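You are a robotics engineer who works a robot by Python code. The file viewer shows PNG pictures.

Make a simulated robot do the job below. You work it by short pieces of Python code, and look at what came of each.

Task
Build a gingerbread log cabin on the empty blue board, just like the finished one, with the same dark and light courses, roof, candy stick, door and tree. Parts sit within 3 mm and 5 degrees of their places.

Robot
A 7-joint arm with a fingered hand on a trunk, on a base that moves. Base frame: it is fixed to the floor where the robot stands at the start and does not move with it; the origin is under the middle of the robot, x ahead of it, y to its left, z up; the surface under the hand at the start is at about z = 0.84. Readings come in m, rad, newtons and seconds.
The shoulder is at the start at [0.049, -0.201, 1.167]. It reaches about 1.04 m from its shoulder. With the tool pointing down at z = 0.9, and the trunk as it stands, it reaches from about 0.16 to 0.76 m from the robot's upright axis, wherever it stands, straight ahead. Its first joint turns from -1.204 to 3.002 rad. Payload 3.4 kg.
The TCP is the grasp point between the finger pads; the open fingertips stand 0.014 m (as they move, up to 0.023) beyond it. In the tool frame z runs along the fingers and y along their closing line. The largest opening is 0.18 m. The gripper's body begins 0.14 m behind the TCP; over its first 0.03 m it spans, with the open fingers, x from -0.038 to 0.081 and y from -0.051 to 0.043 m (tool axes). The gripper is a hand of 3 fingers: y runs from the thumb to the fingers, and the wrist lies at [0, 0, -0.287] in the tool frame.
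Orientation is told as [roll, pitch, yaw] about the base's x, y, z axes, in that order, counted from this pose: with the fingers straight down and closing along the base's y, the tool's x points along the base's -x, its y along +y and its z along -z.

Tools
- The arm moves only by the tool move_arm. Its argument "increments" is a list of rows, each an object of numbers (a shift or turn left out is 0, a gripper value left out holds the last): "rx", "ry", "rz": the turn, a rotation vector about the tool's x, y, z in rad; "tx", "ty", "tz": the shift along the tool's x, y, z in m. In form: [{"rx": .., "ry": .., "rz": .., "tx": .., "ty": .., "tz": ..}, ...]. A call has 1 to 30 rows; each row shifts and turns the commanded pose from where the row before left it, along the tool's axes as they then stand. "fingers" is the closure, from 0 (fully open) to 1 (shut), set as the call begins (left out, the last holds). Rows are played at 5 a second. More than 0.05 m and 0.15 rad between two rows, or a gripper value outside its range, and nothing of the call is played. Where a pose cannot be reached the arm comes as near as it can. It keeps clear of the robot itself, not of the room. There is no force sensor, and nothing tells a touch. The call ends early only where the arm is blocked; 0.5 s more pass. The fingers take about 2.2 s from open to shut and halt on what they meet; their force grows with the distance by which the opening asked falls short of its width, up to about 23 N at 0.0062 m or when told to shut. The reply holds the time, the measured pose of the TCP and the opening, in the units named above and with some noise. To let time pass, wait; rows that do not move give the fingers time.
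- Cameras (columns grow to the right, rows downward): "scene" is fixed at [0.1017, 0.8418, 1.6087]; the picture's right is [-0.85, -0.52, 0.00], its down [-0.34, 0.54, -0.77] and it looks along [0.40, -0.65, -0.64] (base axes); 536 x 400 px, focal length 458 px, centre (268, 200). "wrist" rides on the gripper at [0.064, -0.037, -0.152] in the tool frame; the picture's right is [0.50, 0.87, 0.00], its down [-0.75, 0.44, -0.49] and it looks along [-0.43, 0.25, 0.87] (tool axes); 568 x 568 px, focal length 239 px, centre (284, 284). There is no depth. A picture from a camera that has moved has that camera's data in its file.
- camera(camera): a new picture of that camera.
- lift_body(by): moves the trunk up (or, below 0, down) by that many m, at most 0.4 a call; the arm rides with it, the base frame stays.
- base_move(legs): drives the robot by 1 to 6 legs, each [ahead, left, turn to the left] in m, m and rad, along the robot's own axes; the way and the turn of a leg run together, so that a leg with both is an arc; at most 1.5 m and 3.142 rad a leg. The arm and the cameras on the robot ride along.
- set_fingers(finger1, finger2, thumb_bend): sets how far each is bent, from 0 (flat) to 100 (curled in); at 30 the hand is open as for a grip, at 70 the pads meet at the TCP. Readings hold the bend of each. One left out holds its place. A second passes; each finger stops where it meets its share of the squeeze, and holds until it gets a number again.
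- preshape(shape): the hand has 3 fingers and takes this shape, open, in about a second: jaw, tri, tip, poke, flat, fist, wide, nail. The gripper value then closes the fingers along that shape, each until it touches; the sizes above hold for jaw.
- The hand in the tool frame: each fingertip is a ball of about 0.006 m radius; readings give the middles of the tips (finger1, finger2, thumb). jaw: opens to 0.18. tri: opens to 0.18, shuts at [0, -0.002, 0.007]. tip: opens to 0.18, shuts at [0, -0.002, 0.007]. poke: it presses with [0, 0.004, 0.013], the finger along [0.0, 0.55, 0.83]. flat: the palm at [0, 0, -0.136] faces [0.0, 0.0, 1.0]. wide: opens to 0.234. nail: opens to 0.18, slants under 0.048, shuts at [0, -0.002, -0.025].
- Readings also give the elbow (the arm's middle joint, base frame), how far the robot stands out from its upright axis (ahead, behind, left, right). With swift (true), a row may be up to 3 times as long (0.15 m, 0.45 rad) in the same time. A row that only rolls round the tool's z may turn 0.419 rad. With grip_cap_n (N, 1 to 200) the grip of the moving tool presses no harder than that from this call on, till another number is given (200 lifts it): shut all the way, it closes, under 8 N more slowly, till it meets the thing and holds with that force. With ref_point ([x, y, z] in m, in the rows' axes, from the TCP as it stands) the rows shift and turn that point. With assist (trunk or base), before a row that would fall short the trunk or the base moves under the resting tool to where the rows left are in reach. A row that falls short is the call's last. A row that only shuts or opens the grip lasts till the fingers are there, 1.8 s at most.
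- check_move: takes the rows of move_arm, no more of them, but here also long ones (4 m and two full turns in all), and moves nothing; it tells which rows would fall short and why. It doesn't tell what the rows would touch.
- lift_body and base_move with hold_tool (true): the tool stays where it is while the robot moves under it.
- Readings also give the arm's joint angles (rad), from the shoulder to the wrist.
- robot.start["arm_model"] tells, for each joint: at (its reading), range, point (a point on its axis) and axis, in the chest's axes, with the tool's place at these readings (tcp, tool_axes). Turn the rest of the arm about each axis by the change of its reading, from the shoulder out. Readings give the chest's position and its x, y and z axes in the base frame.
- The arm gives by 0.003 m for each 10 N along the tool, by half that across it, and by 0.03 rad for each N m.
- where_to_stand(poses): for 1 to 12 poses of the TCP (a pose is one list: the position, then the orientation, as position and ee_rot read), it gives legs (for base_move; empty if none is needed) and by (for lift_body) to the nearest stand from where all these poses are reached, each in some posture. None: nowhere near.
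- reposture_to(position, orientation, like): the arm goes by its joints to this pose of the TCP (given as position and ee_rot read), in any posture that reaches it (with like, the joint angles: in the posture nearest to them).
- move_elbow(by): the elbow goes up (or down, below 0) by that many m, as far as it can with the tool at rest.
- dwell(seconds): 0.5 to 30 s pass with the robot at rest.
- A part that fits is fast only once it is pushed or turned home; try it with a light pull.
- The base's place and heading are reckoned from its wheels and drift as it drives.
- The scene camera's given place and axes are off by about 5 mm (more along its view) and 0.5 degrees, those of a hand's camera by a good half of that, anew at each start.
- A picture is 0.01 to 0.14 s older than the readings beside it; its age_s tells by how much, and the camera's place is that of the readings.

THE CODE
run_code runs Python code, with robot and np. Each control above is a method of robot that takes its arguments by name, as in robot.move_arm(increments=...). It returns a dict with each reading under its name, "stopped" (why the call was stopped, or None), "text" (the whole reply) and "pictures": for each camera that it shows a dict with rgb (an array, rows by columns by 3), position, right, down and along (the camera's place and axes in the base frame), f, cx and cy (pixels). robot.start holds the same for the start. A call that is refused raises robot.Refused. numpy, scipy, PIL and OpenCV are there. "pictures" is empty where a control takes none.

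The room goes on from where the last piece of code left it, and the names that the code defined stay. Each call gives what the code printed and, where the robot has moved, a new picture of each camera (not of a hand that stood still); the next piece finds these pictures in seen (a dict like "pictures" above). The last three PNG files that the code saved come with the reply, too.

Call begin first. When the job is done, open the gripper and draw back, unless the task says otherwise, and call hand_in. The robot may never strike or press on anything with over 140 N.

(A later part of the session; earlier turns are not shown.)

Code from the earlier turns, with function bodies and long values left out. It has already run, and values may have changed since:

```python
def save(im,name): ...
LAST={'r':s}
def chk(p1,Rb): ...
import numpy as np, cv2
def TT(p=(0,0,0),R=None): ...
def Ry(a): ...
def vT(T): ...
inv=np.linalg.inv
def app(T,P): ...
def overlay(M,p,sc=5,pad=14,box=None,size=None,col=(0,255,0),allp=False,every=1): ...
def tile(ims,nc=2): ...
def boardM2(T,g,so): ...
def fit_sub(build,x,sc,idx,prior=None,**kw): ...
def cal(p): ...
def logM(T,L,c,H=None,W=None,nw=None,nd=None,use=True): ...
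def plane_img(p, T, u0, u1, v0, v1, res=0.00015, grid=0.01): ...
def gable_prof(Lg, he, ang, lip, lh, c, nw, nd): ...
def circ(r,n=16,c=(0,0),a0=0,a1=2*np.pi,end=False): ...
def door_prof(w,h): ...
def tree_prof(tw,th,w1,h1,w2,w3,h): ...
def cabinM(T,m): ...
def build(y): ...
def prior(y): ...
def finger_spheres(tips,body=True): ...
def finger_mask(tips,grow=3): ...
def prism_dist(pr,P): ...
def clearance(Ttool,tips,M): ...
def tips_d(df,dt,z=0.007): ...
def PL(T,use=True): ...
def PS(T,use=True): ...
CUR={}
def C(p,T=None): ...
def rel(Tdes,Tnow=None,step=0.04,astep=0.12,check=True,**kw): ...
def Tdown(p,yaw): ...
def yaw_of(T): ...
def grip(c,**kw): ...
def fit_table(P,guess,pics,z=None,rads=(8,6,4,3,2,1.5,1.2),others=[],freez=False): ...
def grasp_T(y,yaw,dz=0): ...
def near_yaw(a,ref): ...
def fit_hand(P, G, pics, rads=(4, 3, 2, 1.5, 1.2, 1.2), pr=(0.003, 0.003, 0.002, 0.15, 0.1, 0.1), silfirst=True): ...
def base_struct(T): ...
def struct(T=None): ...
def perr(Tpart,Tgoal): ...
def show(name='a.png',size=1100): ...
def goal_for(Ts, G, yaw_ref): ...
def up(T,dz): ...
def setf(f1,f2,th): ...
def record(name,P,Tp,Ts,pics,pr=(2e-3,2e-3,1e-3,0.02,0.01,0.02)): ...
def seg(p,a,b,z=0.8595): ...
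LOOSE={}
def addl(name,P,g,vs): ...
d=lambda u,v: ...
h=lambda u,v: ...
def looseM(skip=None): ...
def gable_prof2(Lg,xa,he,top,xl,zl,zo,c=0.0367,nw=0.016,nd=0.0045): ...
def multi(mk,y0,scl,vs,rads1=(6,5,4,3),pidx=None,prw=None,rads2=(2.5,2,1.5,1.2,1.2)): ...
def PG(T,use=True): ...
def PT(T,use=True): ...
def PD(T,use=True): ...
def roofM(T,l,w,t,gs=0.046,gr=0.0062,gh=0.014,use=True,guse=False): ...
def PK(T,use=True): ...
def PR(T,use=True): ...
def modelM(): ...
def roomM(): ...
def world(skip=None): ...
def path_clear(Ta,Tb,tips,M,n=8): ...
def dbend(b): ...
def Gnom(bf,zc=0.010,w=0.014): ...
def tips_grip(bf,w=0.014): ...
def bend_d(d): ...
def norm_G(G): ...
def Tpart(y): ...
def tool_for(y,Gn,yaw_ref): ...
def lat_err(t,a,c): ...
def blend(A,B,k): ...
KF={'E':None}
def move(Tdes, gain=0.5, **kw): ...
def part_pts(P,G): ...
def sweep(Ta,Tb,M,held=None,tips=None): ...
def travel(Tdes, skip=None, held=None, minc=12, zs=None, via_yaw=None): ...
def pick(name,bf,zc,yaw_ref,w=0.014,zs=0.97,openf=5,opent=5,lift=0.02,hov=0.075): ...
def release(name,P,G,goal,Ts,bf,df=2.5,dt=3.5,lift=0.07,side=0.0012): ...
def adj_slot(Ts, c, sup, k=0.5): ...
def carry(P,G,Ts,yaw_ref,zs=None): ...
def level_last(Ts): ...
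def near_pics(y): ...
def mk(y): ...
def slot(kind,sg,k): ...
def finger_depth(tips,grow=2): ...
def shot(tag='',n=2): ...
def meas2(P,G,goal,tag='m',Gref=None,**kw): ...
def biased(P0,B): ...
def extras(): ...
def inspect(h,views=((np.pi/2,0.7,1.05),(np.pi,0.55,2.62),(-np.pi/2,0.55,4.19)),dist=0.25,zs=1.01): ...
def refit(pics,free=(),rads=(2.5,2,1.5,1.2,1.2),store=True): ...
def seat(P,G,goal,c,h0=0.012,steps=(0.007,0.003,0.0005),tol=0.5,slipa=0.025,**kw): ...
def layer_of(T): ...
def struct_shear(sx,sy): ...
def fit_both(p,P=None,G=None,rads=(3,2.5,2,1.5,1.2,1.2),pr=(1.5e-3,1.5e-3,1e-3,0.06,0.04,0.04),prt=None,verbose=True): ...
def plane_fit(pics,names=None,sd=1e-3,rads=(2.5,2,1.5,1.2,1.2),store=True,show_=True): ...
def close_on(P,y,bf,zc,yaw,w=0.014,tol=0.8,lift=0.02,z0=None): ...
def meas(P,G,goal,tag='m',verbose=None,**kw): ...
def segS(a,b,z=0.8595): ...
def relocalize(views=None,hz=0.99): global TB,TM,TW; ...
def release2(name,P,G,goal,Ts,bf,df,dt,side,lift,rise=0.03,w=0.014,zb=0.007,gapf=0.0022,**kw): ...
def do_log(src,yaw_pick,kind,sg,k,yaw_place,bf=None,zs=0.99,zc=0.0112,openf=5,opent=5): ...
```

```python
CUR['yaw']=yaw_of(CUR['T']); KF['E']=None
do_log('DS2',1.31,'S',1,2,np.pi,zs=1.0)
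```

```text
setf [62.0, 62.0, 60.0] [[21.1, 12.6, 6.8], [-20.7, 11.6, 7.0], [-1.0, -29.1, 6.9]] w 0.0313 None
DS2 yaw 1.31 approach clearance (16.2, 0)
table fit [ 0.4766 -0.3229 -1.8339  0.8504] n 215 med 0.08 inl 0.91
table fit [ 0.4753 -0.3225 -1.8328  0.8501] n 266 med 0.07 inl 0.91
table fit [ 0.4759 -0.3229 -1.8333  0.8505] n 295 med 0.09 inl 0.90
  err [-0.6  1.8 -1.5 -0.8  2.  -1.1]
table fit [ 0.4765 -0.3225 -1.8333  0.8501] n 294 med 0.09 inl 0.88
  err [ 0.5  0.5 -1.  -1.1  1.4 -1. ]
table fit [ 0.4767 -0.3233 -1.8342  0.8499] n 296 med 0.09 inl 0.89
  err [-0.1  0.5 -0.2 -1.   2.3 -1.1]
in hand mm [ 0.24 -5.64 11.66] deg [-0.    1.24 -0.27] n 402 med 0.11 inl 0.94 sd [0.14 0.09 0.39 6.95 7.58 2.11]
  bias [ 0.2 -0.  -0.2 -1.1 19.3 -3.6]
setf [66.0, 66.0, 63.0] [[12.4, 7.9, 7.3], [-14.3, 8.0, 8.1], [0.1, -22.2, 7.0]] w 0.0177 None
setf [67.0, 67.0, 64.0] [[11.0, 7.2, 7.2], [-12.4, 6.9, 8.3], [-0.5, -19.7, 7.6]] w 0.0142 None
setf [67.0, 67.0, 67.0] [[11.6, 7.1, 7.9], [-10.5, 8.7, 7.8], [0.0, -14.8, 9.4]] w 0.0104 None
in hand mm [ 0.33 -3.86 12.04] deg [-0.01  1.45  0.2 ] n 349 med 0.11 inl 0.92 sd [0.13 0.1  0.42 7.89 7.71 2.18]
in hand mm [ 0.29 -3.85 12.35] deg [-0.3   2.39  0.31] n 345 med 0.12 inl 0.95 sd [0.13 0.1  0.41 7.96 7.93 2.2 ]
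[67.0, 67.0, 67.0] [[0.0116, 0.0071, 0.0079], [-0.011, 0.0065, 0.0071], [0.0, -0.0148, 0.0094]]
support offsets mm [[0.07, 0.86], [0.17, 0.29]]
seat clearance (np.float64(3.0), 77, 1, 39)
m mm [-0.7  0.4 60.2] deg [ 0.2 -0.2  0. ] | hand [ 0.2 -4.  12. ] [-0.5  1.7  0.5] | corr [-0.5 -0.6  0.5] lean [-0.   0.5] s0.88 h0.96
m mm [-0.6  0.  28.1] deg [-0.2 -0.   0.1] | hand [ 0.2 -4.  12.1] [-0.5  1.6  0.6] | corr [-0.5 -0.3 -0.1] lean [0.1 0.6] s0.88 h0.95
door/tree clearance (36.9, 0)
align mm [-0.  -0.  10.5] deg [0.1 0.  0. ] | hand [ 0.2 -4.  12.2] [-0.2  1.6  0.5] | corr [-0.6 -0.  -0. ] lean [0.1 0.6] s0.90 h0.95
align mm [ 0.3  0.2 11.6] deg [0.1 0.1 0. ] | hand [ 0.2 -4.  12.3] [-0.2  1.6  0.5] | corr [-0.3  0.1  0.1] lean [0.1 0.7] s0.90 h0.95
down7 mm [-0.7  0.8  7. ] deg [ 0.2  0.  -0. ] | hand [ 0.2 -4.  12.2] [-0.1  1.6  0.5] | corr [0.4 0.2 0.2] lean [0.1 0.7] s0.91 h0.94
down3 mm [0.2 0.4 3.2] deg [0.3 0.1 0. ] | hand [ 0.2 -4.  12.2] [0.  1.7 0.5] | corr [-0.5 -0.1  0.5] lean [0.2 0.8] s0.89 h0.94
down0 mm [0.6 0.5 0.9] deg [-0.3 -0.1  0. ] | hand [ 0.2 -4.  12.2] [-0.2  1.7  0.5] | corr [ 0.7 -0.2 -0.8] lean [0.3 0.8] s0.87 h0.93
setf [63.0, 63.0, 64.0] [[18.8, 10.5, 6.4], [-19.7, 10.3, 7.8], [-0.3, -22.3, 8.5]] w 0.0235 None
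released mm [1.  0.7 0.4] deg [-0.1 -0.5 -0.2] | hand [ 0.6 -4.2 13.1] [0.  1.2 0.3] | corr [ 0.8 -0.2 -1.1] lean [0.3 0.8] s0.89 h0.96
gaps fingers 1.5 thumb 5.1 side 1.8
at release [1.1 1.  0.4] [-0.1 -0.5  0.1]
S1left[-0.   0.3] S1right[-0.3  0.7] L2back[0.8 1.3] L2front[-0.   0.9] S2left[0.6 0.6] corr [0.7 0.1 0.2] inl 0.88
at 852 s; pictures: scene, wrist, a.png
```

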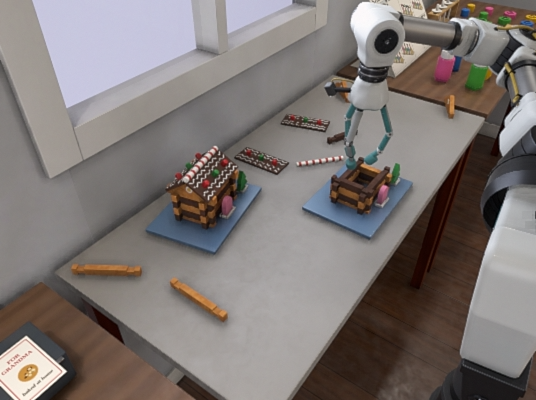

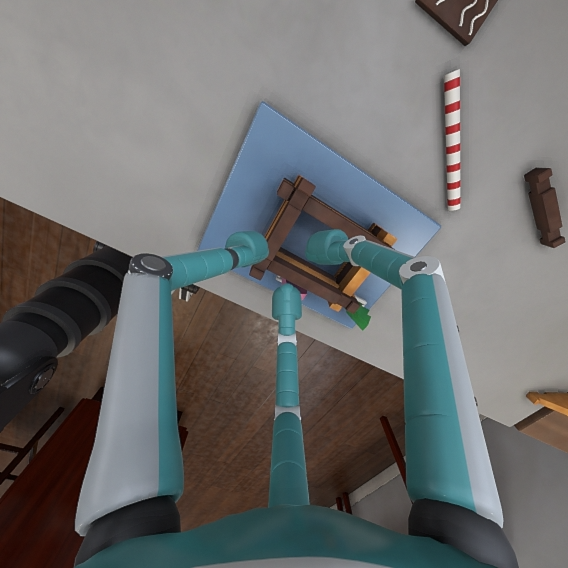

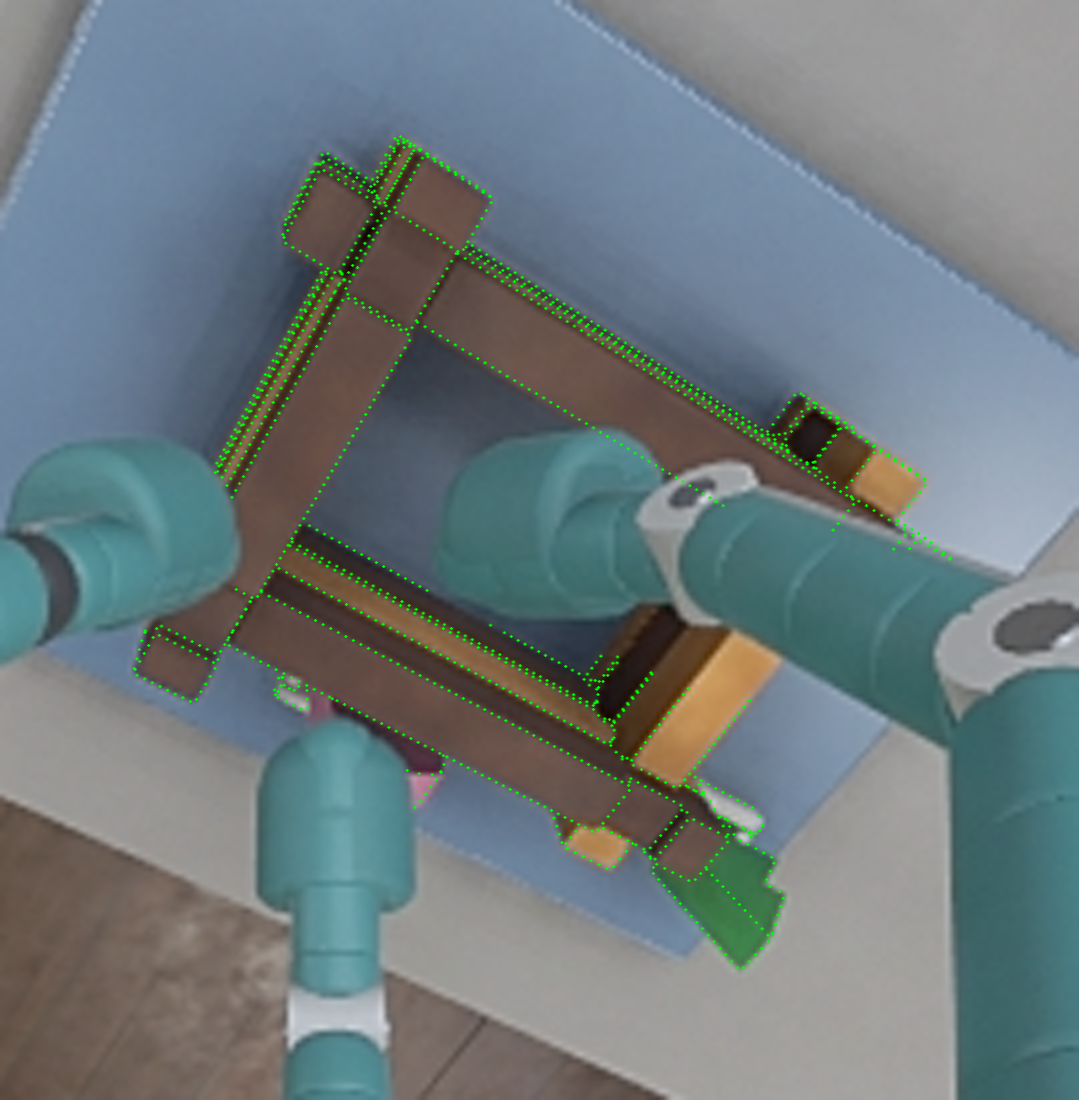

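```python
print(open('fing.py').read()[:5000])
do_log('DS1',1.11,'S',-1,2,np.pi,zs=1.0)
```

```text
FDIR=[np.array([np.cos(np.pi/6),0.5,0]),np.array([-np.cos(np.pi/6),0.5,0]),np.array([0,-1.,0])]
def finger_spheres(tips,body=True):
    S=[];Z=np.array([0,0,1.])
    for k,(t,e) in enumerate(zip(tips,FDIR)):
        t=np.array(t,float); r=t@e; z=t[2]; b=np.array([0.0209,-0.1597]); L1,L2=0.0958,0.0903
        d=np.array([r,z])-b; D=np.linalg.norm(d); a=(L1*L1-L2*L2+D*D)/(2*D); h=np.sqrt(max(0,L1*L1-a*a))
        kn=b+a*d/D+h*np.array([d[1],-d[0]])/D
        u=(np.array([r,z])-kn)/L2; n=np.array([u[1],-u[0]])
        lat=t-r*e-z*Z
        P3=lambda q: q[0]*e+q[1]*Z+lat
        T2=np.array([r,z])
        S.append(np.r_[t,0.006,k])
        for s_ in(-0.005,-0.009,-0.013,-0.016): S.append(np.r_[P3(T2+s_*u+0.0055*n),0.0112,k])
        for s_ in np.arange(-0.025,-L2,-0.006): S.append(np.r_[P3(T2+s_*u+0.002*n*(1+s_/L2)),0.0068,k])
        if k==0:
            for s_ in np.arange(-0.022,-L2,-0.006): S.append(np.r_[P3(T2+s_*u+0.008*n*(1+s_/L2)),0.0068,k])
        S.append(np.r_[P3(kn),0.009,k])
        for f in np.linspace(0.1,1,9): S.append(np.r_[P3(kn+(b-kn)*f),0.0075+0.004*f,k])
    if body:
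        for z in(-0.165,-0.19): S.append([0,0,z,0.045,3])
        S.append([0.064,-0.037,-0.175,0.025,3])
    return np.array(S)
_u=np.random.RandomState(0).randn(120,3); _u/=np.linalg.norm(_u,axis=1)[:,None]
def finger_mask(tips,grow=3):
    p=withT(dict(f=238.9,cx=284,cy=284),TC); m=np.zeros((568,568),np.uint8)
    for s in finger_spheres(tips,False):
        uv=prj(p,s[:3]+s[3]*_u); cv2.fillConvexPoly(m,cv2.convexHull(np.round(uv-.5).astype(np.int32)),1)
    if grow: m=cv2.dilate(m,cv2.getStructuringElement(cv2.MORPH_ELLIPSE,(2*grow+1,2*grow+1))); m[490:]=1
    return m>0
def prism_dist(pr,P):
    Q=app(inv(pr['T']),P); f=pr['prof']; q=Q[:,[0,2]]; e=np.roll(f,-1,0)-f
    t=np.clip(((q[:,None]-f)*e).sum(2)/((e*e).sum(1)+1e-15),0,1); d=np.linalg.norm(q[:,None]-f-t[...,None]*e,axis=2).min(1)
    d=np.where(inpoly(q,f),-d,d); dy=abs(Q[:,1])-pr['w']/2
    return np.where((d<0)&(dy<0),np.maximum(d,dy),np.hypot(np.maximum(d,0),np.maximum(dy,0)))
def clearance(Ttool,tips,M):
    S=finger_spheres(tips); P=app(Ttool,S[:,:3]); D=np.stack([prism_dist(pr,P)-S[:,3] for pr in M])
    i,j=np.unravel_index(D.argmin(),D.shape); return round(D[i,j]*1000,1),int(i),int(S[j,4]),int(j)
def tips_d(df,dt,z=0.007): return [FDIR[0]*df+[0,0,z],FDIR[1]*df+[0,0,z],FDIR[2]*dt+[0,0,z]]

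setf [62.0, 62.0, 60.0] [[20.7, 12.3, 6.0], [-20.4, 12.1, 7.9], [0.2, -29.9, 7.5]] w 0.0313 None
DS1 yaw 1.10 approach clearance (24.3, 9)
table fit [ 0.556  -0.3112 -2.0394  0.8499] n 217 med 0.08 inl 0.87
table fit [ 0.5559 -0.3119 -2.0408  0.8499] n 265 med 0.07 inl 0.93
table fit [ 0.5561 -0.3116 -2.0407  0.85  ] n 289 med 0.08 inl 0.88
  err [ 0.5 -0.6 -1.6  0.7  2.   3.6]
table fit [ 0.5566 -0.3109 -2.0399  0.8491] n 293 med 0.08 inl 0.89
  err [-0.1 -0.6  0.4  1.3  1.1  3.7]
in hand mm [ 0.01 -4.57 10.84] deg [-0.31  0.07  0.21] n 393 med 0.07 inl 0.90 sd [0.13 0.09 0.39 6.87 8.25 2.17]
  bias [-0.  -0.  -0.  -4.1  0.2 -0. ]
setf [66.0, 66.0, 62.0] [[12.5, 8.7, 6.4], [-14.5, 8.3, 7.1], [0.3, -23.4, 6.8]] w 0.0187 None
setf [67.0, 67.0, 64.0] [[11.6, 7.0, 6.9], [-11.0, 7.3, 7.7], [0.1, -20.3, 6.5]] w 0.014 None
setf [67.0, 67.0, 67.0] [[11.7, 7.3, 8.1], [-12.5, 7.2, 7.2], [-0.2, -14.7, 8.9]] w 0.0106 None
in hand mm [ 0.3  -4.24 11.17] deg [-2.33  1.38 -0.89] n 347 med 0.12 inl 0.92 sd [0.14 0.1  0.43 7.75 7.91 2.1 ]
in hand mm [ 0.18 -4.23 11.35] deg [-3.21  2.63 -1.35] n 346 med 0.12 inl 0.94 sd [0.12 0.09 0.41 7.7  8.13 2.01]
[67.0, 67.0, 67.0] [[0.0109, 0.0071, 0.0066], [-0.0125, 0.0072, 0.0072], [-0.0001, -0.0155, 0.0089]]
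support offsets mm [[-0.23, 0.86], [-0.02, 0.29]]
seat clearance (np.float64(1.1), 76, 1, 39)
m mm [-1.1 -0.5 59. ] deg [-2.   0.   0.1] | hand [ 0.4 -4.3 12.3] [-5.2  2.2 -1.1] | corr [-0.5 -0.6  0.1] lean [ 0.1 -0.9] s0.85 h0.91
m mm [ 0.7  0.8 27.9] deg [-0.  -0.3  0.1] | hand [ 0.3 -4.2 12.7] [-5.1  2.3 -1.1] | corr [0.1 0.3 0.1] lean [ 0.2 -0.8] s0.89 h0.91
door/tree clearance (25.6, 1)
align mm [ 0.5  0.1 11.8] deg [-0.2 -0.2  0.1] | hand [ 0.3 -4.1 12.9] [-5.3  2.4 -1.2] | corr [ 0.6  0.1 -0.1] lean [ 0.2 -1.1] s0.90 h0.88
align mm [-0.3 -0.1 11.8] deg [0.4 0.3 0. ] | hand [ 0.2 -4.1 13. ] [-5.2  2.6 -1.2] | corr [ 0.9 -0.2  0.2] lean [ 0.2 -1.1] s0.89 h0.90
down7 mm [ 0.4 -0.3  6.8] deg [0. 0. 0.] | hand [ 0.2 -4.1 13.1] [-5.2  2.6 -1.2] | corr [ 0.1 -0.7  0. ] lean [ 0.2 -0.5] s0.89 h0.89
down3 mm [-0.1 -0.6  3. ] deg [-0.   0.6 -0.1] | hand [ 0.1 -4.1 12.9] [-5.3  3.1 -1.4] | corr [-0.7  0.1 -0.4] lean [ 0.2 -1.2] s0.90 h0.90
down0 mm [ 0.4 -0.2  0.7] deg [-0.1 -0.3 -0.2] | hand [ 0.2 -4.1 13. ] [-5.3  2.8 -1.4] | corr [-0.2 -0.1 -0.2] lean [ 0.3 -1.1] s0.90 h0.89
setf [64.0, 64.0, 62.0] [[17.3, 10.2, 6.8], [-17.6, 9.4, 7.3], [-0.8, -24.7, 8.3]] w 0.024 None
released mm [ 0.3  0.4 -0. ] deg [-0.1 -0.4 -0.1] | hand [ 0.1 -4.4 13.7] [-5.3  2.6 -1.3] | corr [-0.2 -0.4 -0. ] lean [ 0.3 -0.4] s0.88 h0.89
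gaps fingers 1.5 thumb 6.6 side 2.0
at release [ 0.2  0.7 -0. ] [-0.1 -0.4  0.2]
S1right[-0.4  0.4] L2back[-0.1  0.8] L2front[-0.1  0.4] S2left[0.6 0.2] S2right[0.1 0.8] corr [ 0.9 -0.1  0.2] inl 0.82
at 889 s; pictures: scene, wrist, a.png
```

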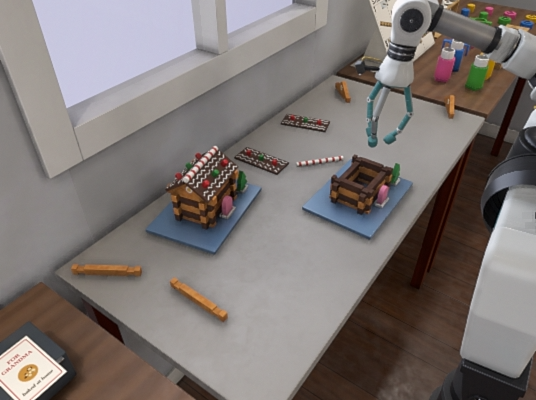

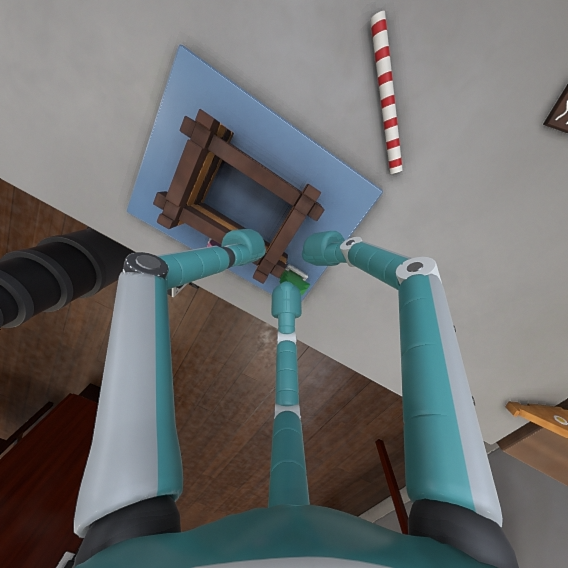

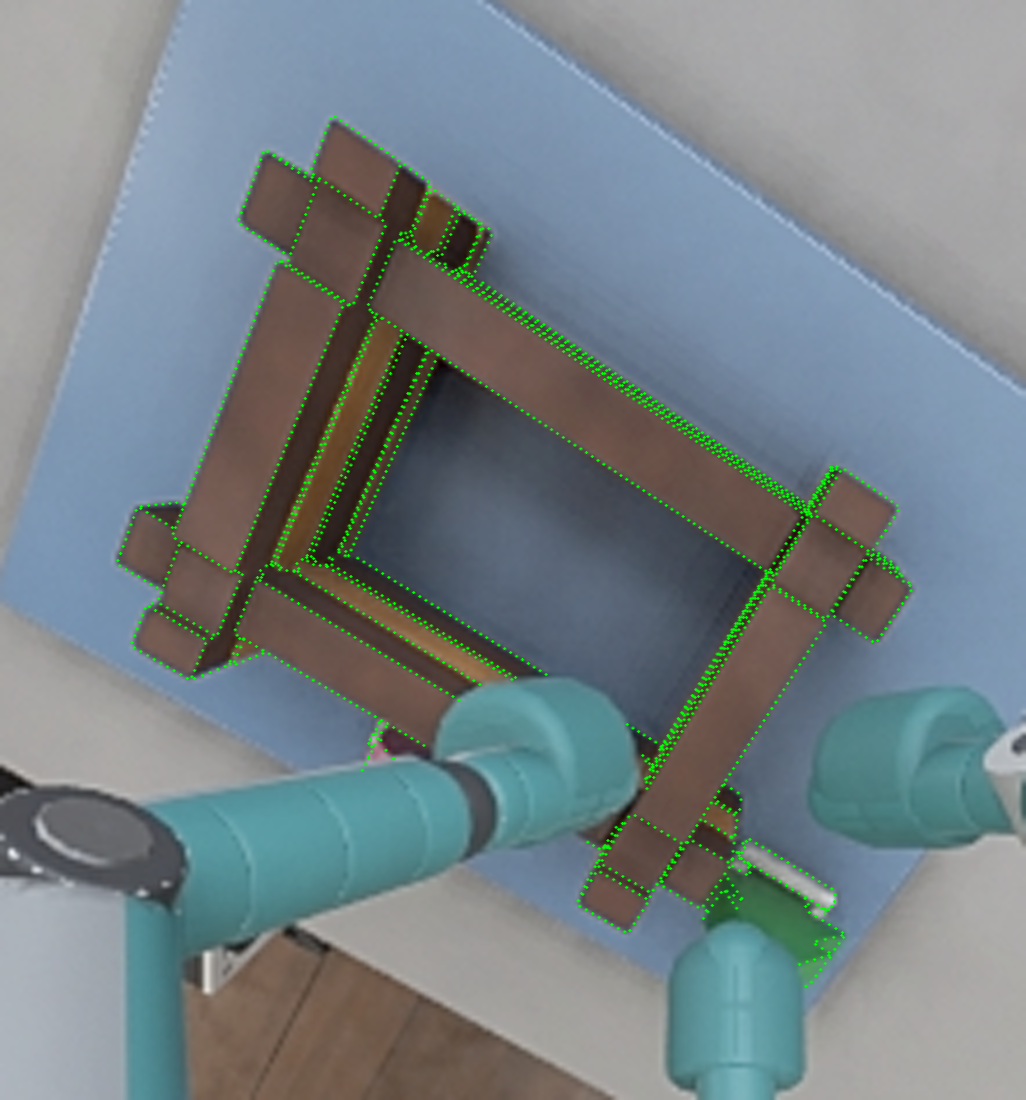

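```python
pics=inspect(0.04,zs=1.03); B=refit(pics); save(tile([overlay(*b_,size=620,pad=20) for b_ in B]),'a.png')
```

```text
grip 0.0 w 0.1801 [30.0, 30.0, 29.0] [[0.0824, 0.0487, 0.0072], [-0.0829, 0.0474, 0.0076], [0.0002, -0.0972, 0.007]]
grip 0.75 w 0.0432 [60.0, 60.0, 61.0] [[0.0253, 0.0154, 0.0076], [-0.0252, 0.0149, 0.0079], [-0.0004, -0.029, 0.0087]]
fit n=8162 med=0.21 inl=0.84
L0back    mm [-0.57 -0.06 -0.28] deg [-0.   -0.   -0.32]
L0front   mm [-0.47  0.5  -0.32] deg [-0.   -0.   -0.22]
S0left    mm [-0.38 -0.15 -0.28] deg [-0.    0.   -0.09]
S0right   mm [-0.68  0.1  -0.22] deg [-0.   -0.   -0.11]
door      mm [-0.33 -0.2   0.18] deg [-0.24 -0.69 -0.07]
tree      mm [ 1.06  0.17 -0.01] deg [ 0.16 -0.88 -0.64]
L1back    mm [ 0.55  0.56 -0.32] deg [-0.   -0.   -0.07]
L1front   mm [ 0.76  0.7  -0.27] deg [-0.   -0.   -0.13]
S1left    mm [ 0.05  0.47 -0.29] deg [ 0.   -0.   -0.33]
S1right   mm [-0.44  0.67 -0.31] deg [ 0.   -0.   -0.23]
L2back    mm [ 0.95 -0.1  -0.39] deg [ 0.01 -0.01 -0.19]
L2front   mm [ 1.08  0.11 -0.41] deg [ 0.  -0.  -0.3]
S2left    mm [ 0.46  0.53 -0.35] deg [ 0.    0.   -0.06]
S2right   mm [-0.12  1.   -0.36] deg [-0.    0.    0.21]
at 918 s; pictures: scene, wrist, a.png
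```

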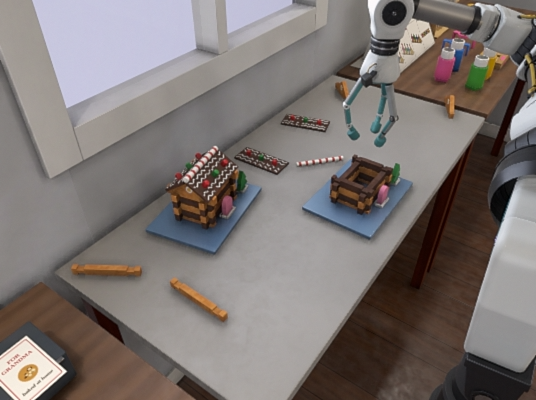

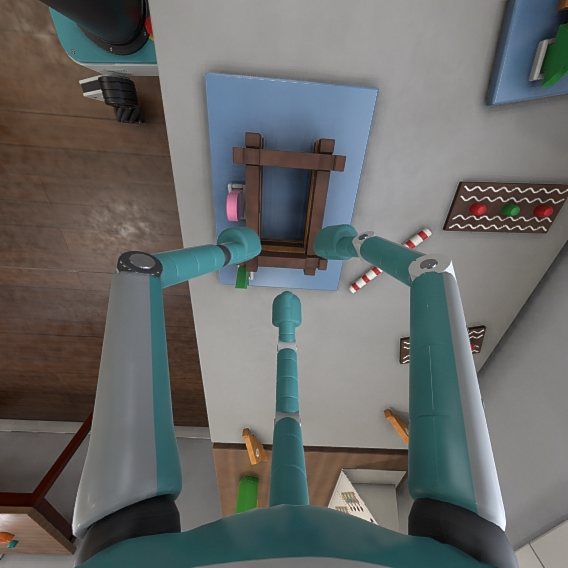

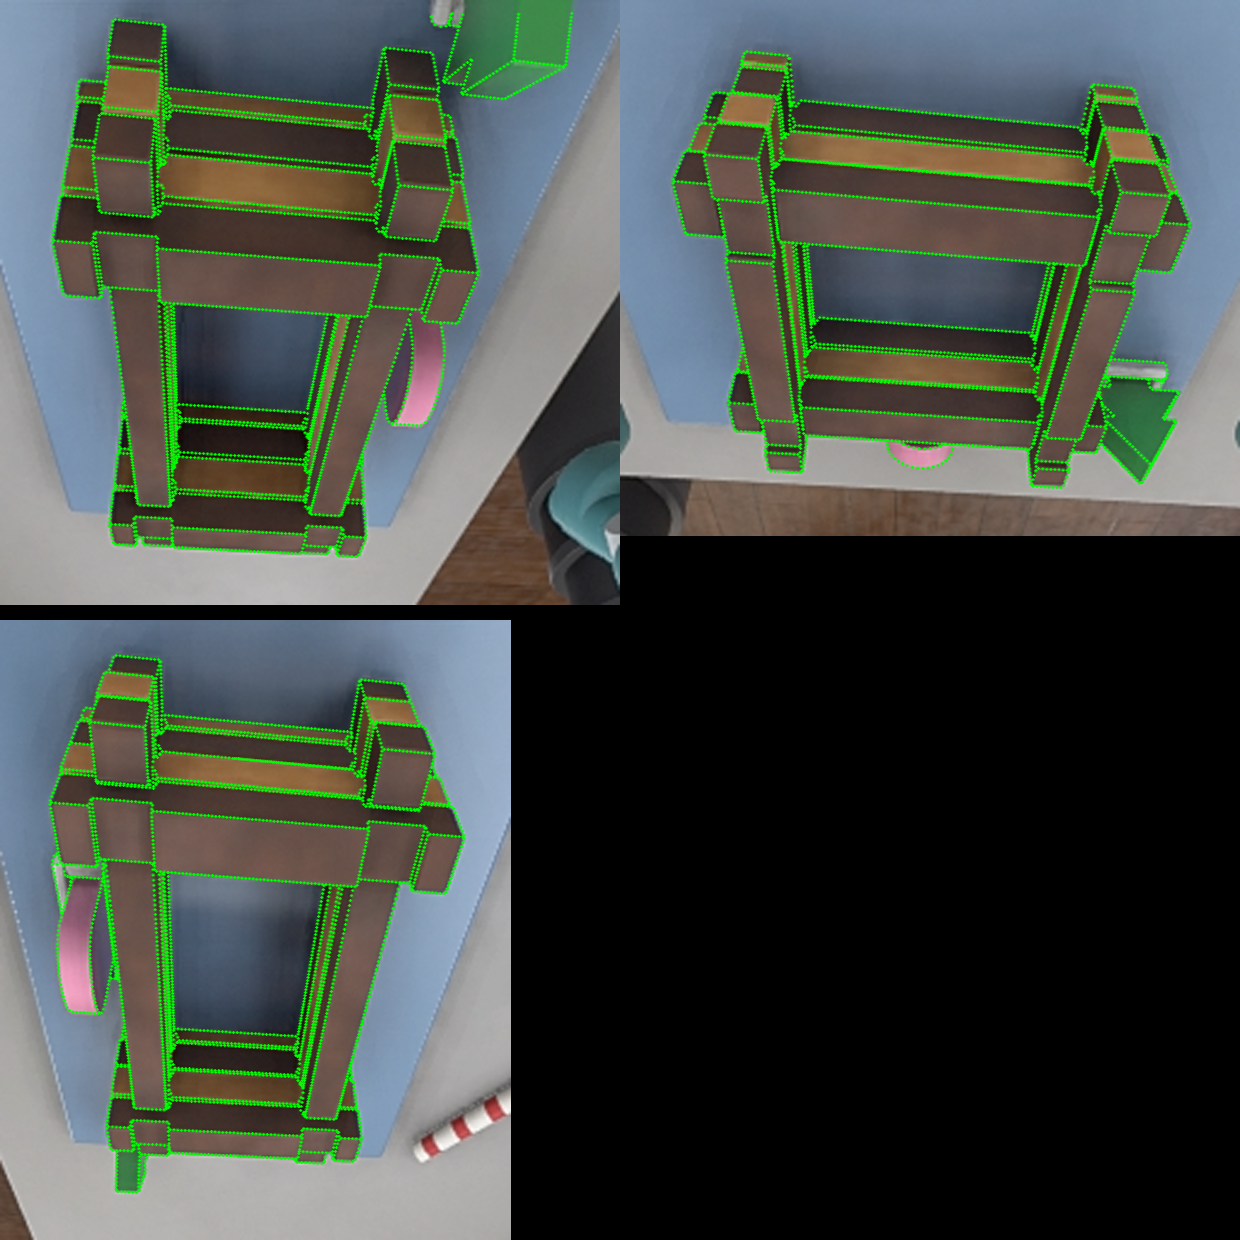

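```python
do_log('LL3',3.05,'L',1,3,np.pi/2,zs=1.03)
```

```text
setf [56.0, 56.0, 62.0] [[32.1, 18.0, 8.5], [-31.8, 18.6, 8.0], [0.3, -25.4, 8.2]] w 0.039 None
LL3 yaw 3.05 approach clearance (99.0, -1)
table fit [0.5428 0.4146 3.05   0.8492] n 257 med 0.12 inl 0.93
table fit [0.5429 0.4154 3.0493 0.8509] n 334 med 0.10 inl 0.96
table fit [0.5438 0.4152 3.0493 0.8505] n 359 med 0.08 inl 0.95
  err [ 0.2 -0.3 -2.8 -1.9 -0.1 -2.6]
table fit [0.543  0.4149 3.0497 0.8498] n 365 med 0.08 inl 0.95
  err [ 0.4  0.1  0.2 -0.  -1.3  6. ]
in hand mm [-0.34 -0.49 11.03] deg [-0.04  0.07  0.31] n 496 med 0.09 inl 0.96 sd [0.11 0.1  0.37 6.61 6.39 1.75]
  bias [ 0.  -0.  -0.1 -0.7  2.6 -0.6]
setf [61.0, 61.0, 65.0] [[22.6, 13.2, 8.3], [-22.6, 13.3, 7.4], [-0.2, -17.9, 9.0]] w 0.0238 None
setf [62.0, 62.0, 66.0] [[21.2, 11.8, 8.1], [-21.3, 12.3, 7.8], [0.0, -15.3, 8.1]] w 0.0196 None
setf [62.0, 61.0, 69.0] [[20.9, 14.4, 8.1], [-21.2, 13.6, 7.0], [0.6, -9.0, 8.1]] w 0.0158 None
in hand mm [-0.4   1.92 11.13] deg [ 0.01  0.04 -0.06] n 438 med 0.09 inl 0.93 sd [0.1  0.11 0.4  7.16 6.6  1.89]
in hand mm [-0.44  1.9  11.31] deg [0.31 0.38 0.16] n 435 med 0.11 inl 0.90 sd [0.11 0.11 0.4  6.85 6.75 1.9 ]
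[62.0, 62.0, 69.0] [[0.0218, 0.0127, 0.0078], [-0.0207, 0.0135, 0.0084], [0.0006, -0.009, 0.0081]]
support offsets mm [[0.49, -0.46], [1.13, 0.12]]
seat clearance (np.float64(7.1), 74, 1, 39)
m mm [ 2.8  1.3 58.5] deg [ 0.4 -0.1  0.3] | hand [-0.1  1.7 10.9] [0.7 0.1 0.4] | corr [-0.1 -0.6 -0.4] lean [ 0.2 -0.4] s0.89 h0.93
m mm [-0.9  0.1 27. ] deg [ 0.2 -0.2 -0. ] | hand [-0.1  1.7 10.9] [ 0.8 -0.1  0.4] | corr [ 0.3 -1.  -0.7] lean [ 0.2 -0.3] s0.87 h0.95
door/tree clearance (99.0, -1)
align mm [-0.3  0.6 12.3] deg [ 0.2 -0.1 -0.1] | hand [-0.1  1.7 10.9] [ 0.9 -0.1  0.4] | corr [-0.3  0.2  0.2] lean [ 0.2 -0.3] s0.87 h0.94
align mm [-0.3  0.6 12.3] deg [ 0.2 -0.1 -0.1] | hand [-0.1  1.7 10.9] [ 0.9 -0.1  0.4] | corr [-0.3  0.1  0.2] lean [ 0.2 -0.4] s0.88 h0.93
align mm [-0.4  0.  12.4] deg [-0.2  0.3 -0.1] | hand [-0.1  1.7 10.9] [ 0.9 -0.1  0.4] | corr [-0.2 -0.4 -0.5] lean [ 0.3 -0.2] s0.87 h0.93
down7 mm [ 0.  -0.2  7.5] deg [ 0.1 -0.  -0. ] | hand [-0.1  1.6 10.8] [ 0.9 -0.1  0.4] | corr [ 0.  -1.3  0.2] lean [ 0.2 -0.3] s0.85 h0.94
down3 mm [0.2 0.4 2.9] deg [ 0. -0. -0.] | hand [-0.1  1.6 10.8] [ 0.9 -0.1  0.4] | corr [-0.3 -0.5  0. ] lean [ 0.2 -0.5] s0.84 h0.93
down0 mm [ 0.3 -0.4  0.2] deg [ 0.2 -0.3  0. ] | hand [-0.   1.6 10.8] [ 1.1 -0.3  0.5] | corr [-0.4 -1.  -0.2] lean [ 0.2 -0.5] s0.88 h0.95
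setf [56.0, 56.0, 65.0] [[32.1, 19.1, 8.0], [-31.4, 18.9, 8.0], [-0.3, -17.9, 6.6]] w 0.0335 None
released mm [ 0.4 -0.6  0.2] deg [ 0.4 -0.3  0.1] | hand [ 0.1  1.7 10.9] [ 1.3 -0.3  0.5] | corr [-0.4 -1.  -0.2] lean [ 0.2 -0.5] s0.85 h0.96
gaps fingers 4.1 thumb 6.7 side 0.0
at release [0.1 0.5 0.2] [-0.4  0.3 -0.1]
L2back[-0.   0.9] L2front[0.  0.5] S2left[0.4 0.4] S2right[-0.2  0.9] L3back[-0.8  0.5] corr [ 0.2 -0.2 -0.4] inl 0.84
at 956 s; pictures: scene, wrist, a.png
```

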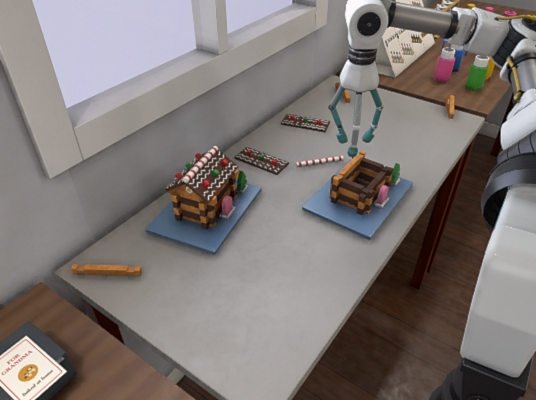

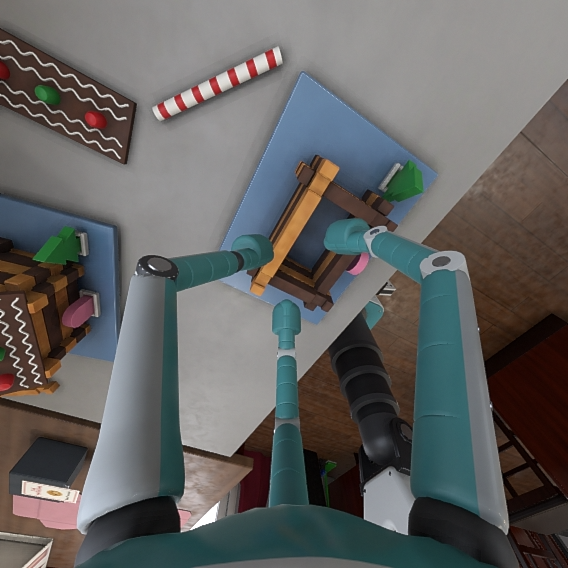

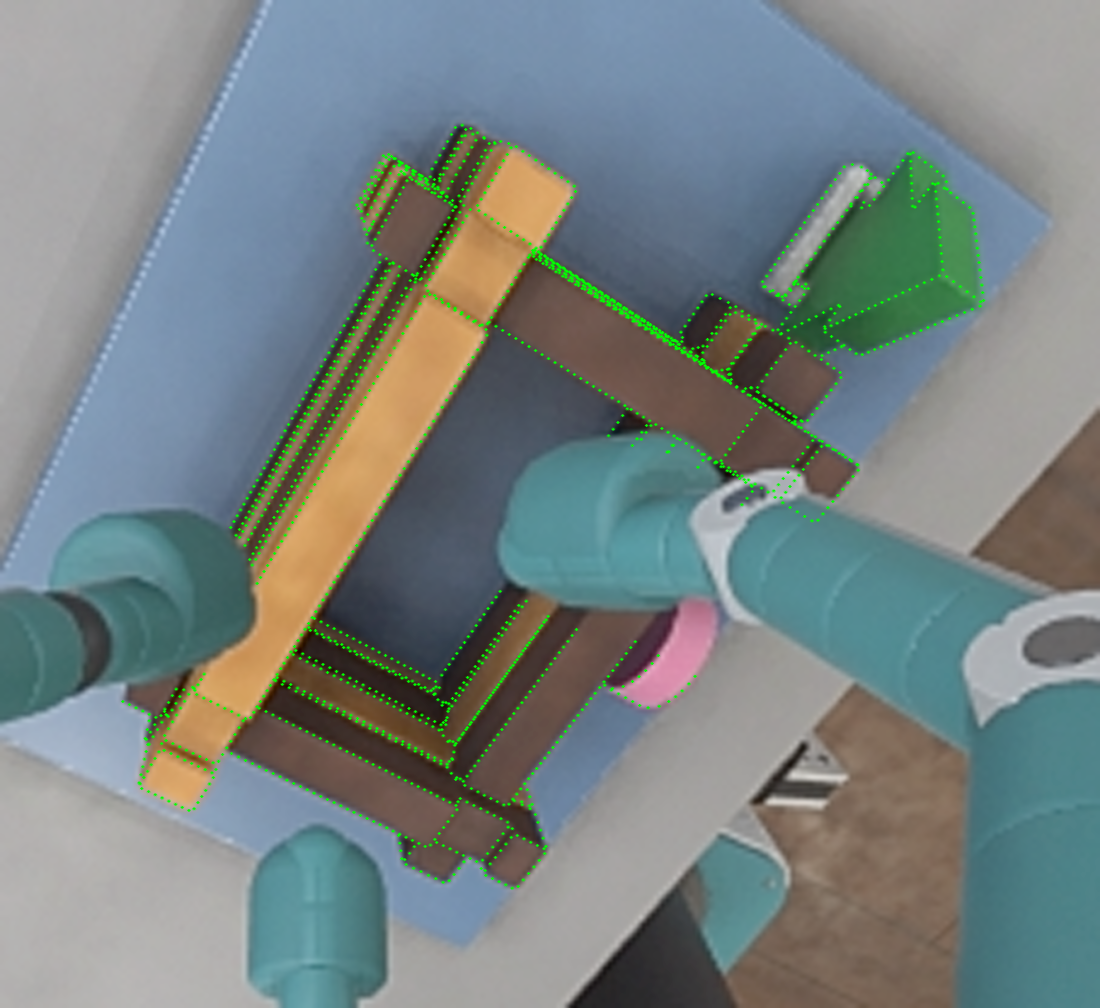

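```python
setf(56,56,61)
travel(Tdown([0.66,0.40,0.97],0.485),zs=1.04,via_yaw=0.485)
p=shot('h'); y,info=fit_table(PL,LOOSE['LL4'][1],[p],0.8502,rads=(12,8,6,4,3,2,1.5,1.2),freez=False)
save(overlay(PL(Tpart(y)),C(p),size=900,pad=60),'a.png')
if info['inl']>0.75: LOOSE['LL4']=(PL,np.r_[y[:3],0.8502])
y=LOOSE['LL4'][1]
Td=tool_for(y,Gnom(62,0.0112),0.485); Tl=Td@Gnom(62,0.0112)
for off in(0,0.015,0.025,0.035):
  for tl in(0,0.06,0.1,0.15):
    T=Td@TT([off,0,0.007])@TT(R=Ry(-tl))@TT([0,0,-0.007])
    print(off,tl,app(T,[0,0,-0.287]).round(3),chk(T[:3,3],T[:3,:3])[:110], sweep(up(T,0.03),T,world('LL4')))
print(LAST['r']['text'])
```

```text
setf [56.0, 56.0, 61.0] [[32.1, 19.1, 8.0], [-31.4, 18.9, 8.0], [0.1, -24.9, 8.4]] w 0.0401 None
table fit [ 0.7592  0.4589 -2.6185  0.8502] n 156 med 0.11 inl 0.82
0 0 [0.759 0.459 1.148] would fall short: row 2 (row 2: joint 4 at its end (1 is at the shoulder); short by 0.08 m and 0.0 rad; the la (43.5, 79)
0 0.06 [0.744 0.45  1.148] would fall short: row 2 (row 2: joint 4 at its end (1 is at the shoulder); short by 0.065 m and 0.035 rad; the (48.8, 79)
0 0.1 [0.734 0.444 1.147] would fall short: row 2 (row 2: joint 3 at its end (1 is at the shoulder); short by 0.051 m and 0.017 rad; the (51.4, 79)
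0 0.15 [0.721 0.437 1.145] would fall short: row 2 (row 2: joint 4 at its end (1 is at the shoulder); short by 0.028 m and 0.035 rad; ano (54.8, 79)
0.015 0 [0.746 0.451 1.148] would fall short: row 2 (row 2: joint 4 at its end (1 is at the shoulder); short by 0.063 m and 0.0 rad; the l (56.1, 79)
0.015 0.06 [0.731 0.443 1.148] would fall short: row 2 (row 2: joint 4 at its end (1 is at the shoulder); short by 0.044 m and 0.017 rad; the (61.3, 79)
0.015 0.1 [0.721 0.437 1.147] would fall short: row 2 (row 2: joint 4 at its end (1 is at the shoulder); short by 0.024 m and 0.017 rad; ano (64.0, 79)
0.015 0.15 [0.708 0.429 1.145] every row is in reach
fingertips at the last pose, as now bent (base frame): [[0.708, 0.45, 0.847], [0.763, 0. (67.3, 79)
0.025 0 [0.738 0.446 1.148] would fall short: row 2 (row 2: joint 3, 4 at its end (1 is at the shoulder); short by 0.049 m and 0.0 rad; th (64.4, 79)
0.025 0.06 [0.722 0.438 1.148] would fall short: row 2 (row 2: joint 4 at its end (1 is at the shoulder); short by 0.026 m and 0.017 rad; ano (69.6, 79)
0.025 0.1 [0.712 0.432 1.147] every row is in reach
fingertips at the last pose, as now bent (base frame): [[0.699, 0.446, 0.849], [0.755, 0 (72.3, 79)
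0.025 0.15 [0.7   0.424 1.145] every row is in reach
fingertips at the last pose, as now bent (base frame): [[0.7, 0.446, 0.847], [0.755, 0.4 (75.7, 79)
0.035 0 [0.729 0.441 1.148] would fall short: row 2 (row 2: joint 3 at its end (1 is at the shoulder); short by 0.035 m and 0.017 rad; the (72.8, 79)
0.035 0.06 [0.714 0.433 1.148] every row is in reach
fingertips at the last pose, as now bent (base frame): [[0.69, 0.441, 0.85], [0.746, 0.4 (78.0, 79)
0.035 0.1 [0.703 0.427 1.147] every row is in reach
fingertips at the last pose, as now bent (base frame): [[0.691, 0.441, 0.849], [0.746, 0 (80.7, 79)
0.035 0.15 [0.691 0.419 1.145] every row is in reach
fingertips at the last pose, as now bent (base frame): [[0.691, 0.441, 0.847], [0.746, 0 (84.0, 79)
clock: 962.9
position: [0.659, 0.4008, 0.9713]
ee_rot: [0.007, 0.0, 0.493]
width: 0.0408
shape: fingers
bend: [56.0, 56.0, 61.0]
fingertips: [[0.0321, 0.0191, 0.008], [-0.0314, 0.0189, 0.008], [0.0002, -0.027, 0.0086]]
joint angles: [1.941, -0.023, -1.932, 0.791, -1.114, 1.513, 1.829]
elbow: [0.4218, 0.129, 1.2623]
joints allow a turn about the tool's z of: [1.222, -4.712]
trunk travel left (down, up): [-0.28, 0.262]
robot x, y, heading: [0.0034, 0.2926, -0.002]
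stands out: [0.754, 0.266, 0.254, 0.268]
chest position: [0.0317, 0.293, 1.174]
chest axes: [[0.9954, -0.0005, -0.0958], [0.0007, 1.0, 0.0015], [0.0958, -0.0016, 0.9954]]
at 963 s; pictures: scene, wrist, a.png
```

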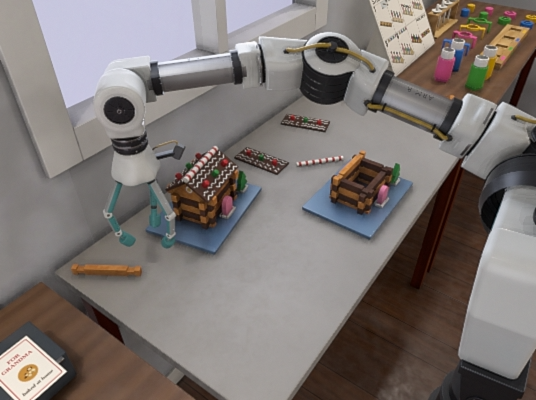

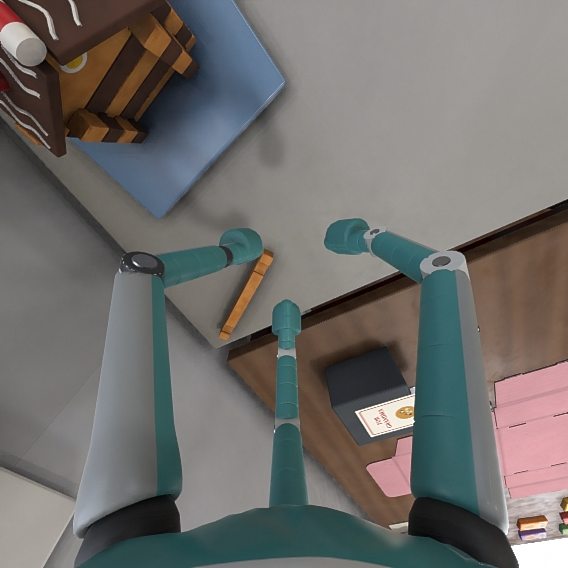

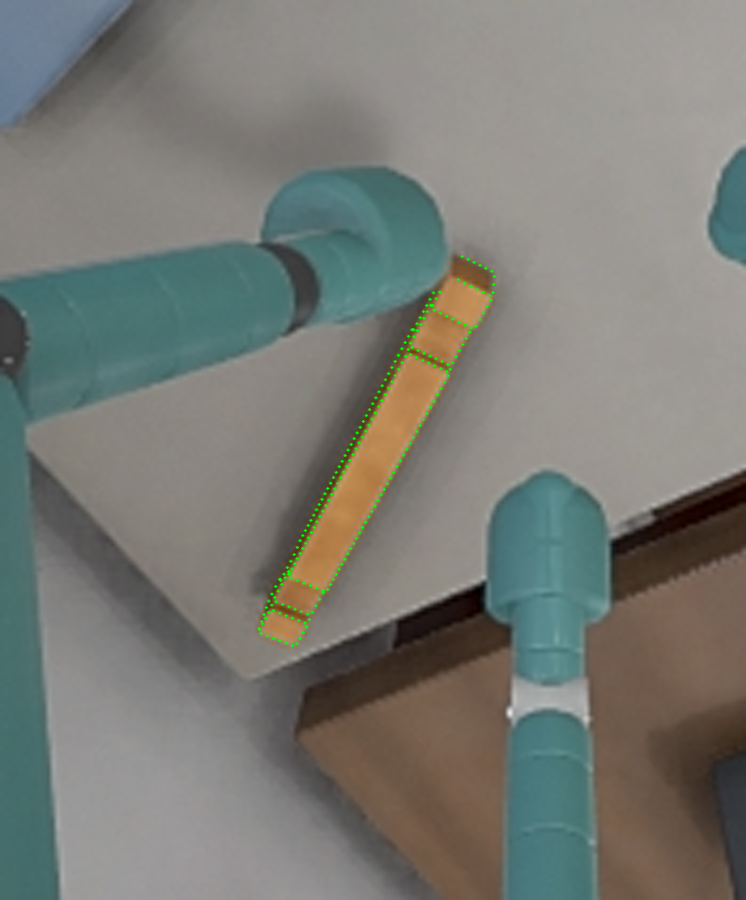

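```python
def pick2(name,Gn,bf,yaw_ref,w=0.014,zs=0.97,openf=5,opent=5,hov=0.05,htop=0.022,yadj=0.0,go=True):
    P,y=LOOSE[name]; z0=y[3]; Td=tool_for(y,Gn,yaw_ref); yaw=yaw_of(Td)
    yc=Gn[1,3]+Gn[1,2]*(0.007-Gn[2,3])/Gn[2,2]
    bt=bend_d(-(yc-w/2-0.0045)); setf(bf-openf,bf-openf,bt-opent)
    c=sweep(up(Td,hov),Td,world(name)); print(name,'yaw %.2f'%yaw,'approach clearance',c)
    if c[0]<4: raise RuntimeError('approach')
    travel(up(Td,hov),zs=zs)
    for hh,rads in((htop,(5,4,3,2,1.5,1.2)),(0.001,(3,2,1.5,1.2))):
        p=shot('h'); y,info=fit_table(P,y,[p],z0,rads=rads,freez=True)
        if info['inl']<0.7: save(overlay(P(Tpart(y)),C(p),size=900,pad=40),'a.png'); raise RuntimeError('bad fit')
        LOOSE[name]=(P,np.r_[y[:3],z0])
        move(up(tool_for(y,Gn,yaw),hh),step=0.015 if hh>0.002 else 0.007)
    Gn=Gn.copy(); Gn[1,3]+=yadj
    for it in range(5):
        p=shot('g'); y,info=fit_table(P,y,[p],z0,rads=(3,2,1.5,1.2),freez=True)
        Td=tool_for(y,Gn,yaw); e=vT(inv(Td)@p['T0'])*1000; print('  err',e.round(1))
        if info['inl']<0.6: raise RuntimeError('bad fit')
        if np.abs(e[:3]).max()<0.8+0.1*it and abs(e[5])<10: break
        move(Td,step=0.005,gain=0.7)
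    LOOSE[name]=(P,np.r_[y[:3],z0])
    G=norm_G(inv(CUR['T'])@Tpart(y)); save(overlay(P(Tpart(y)),C(p),size=900,pad=50),'a.png')
    return P,G,bt
Gn=inv(inv(Gnom(65,0.0105))@TT([0.030,0,0.007])@TT(R=Ry(-0.125))@TT([0,0,-0.007]))
Td=tool_for(LOOSE['LL4'][1],Gn,0.485)
for h_ in(0,0.05): print(chk(up(Td,h_)[:3,3],Td[:3,:3])[:200])
P0,G,bt=pick2('LL4',Gn,65,0.485,zs=0.9,hov=0.05)
print(bt,LAST['r']['text'])
```

```text
every row is in reach
fingertips at the last pose, as now bent (base frame): [[0.693, 0.446, 0.847], [0.749, 0.478, 0.855], [0.744, 0.422, 0.851]]
every row is in reach
fingertips at the last pose, as now bent (base frame): [[0.693, 0.446, 0.897], [0.749, 0.478, 0.905], [0.744, 0.422, 0.902]]
setf [60.0, 60.0, 61.0] [[26.0, 15.5, 8.3], [-24.7, 14.9, 7.7], [0.2, -27.0, 8.6]] w 0.0342 None
LL4 yaw 0.52 approach clearance (80.1, 79)
table fit [ 0.7591  0.4591 -2.6222  0.8511] n 249 med 0.10 inl 0.88
table fit [ 0.7595  0.459  -2.623   0.8509] n 282 med 0.12 inl 0.91
table fit [ 0.7592  0.4587 -2.6211  0.8505] n 324 med 0.12 inl 0.95
  err [ 0.3 -0.5 -0.6 -1.6 -2.4 -0.7]
66.12445414847161 clock: 970.3
position: [0.7303, 0.4455, 0.8618]
ee_rot: [0.001, -0.128, 0.522]
width: 0.0342
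shape: fingers
bend: [60.0, 60.0, 61.0]
fingertips: [[0.026, 0.0155, 0.0083], [-0.0247, 0.0149, 0.0077], [0.0002, -0.027, 0.0086]]
joint angles: [1.71, -0.218, -1.976, 0.389, -1.176, 1.33, 1.627]
elbow: [0.4158, 0.2062, 1.1763]
joints allow a turn about the tool's z of: [1.396, -4.538]
trunk travel left (down, up): [-0.28, 0.262]
robot x, y, heading: [0.0034, 0.2926, -0.002]
stands out: [0.784, 0.266, 0.254, 0.273]
chest position: [0.0328, 0.2933, 1.173]
chest axes: [[0.9954, -0.0006, -0.0958], [0.0007, 1.0, 0.0011], [0.0958, -0.0011, 0.9954]]
at 970 s; pictures: scene, wrist, a.png
```

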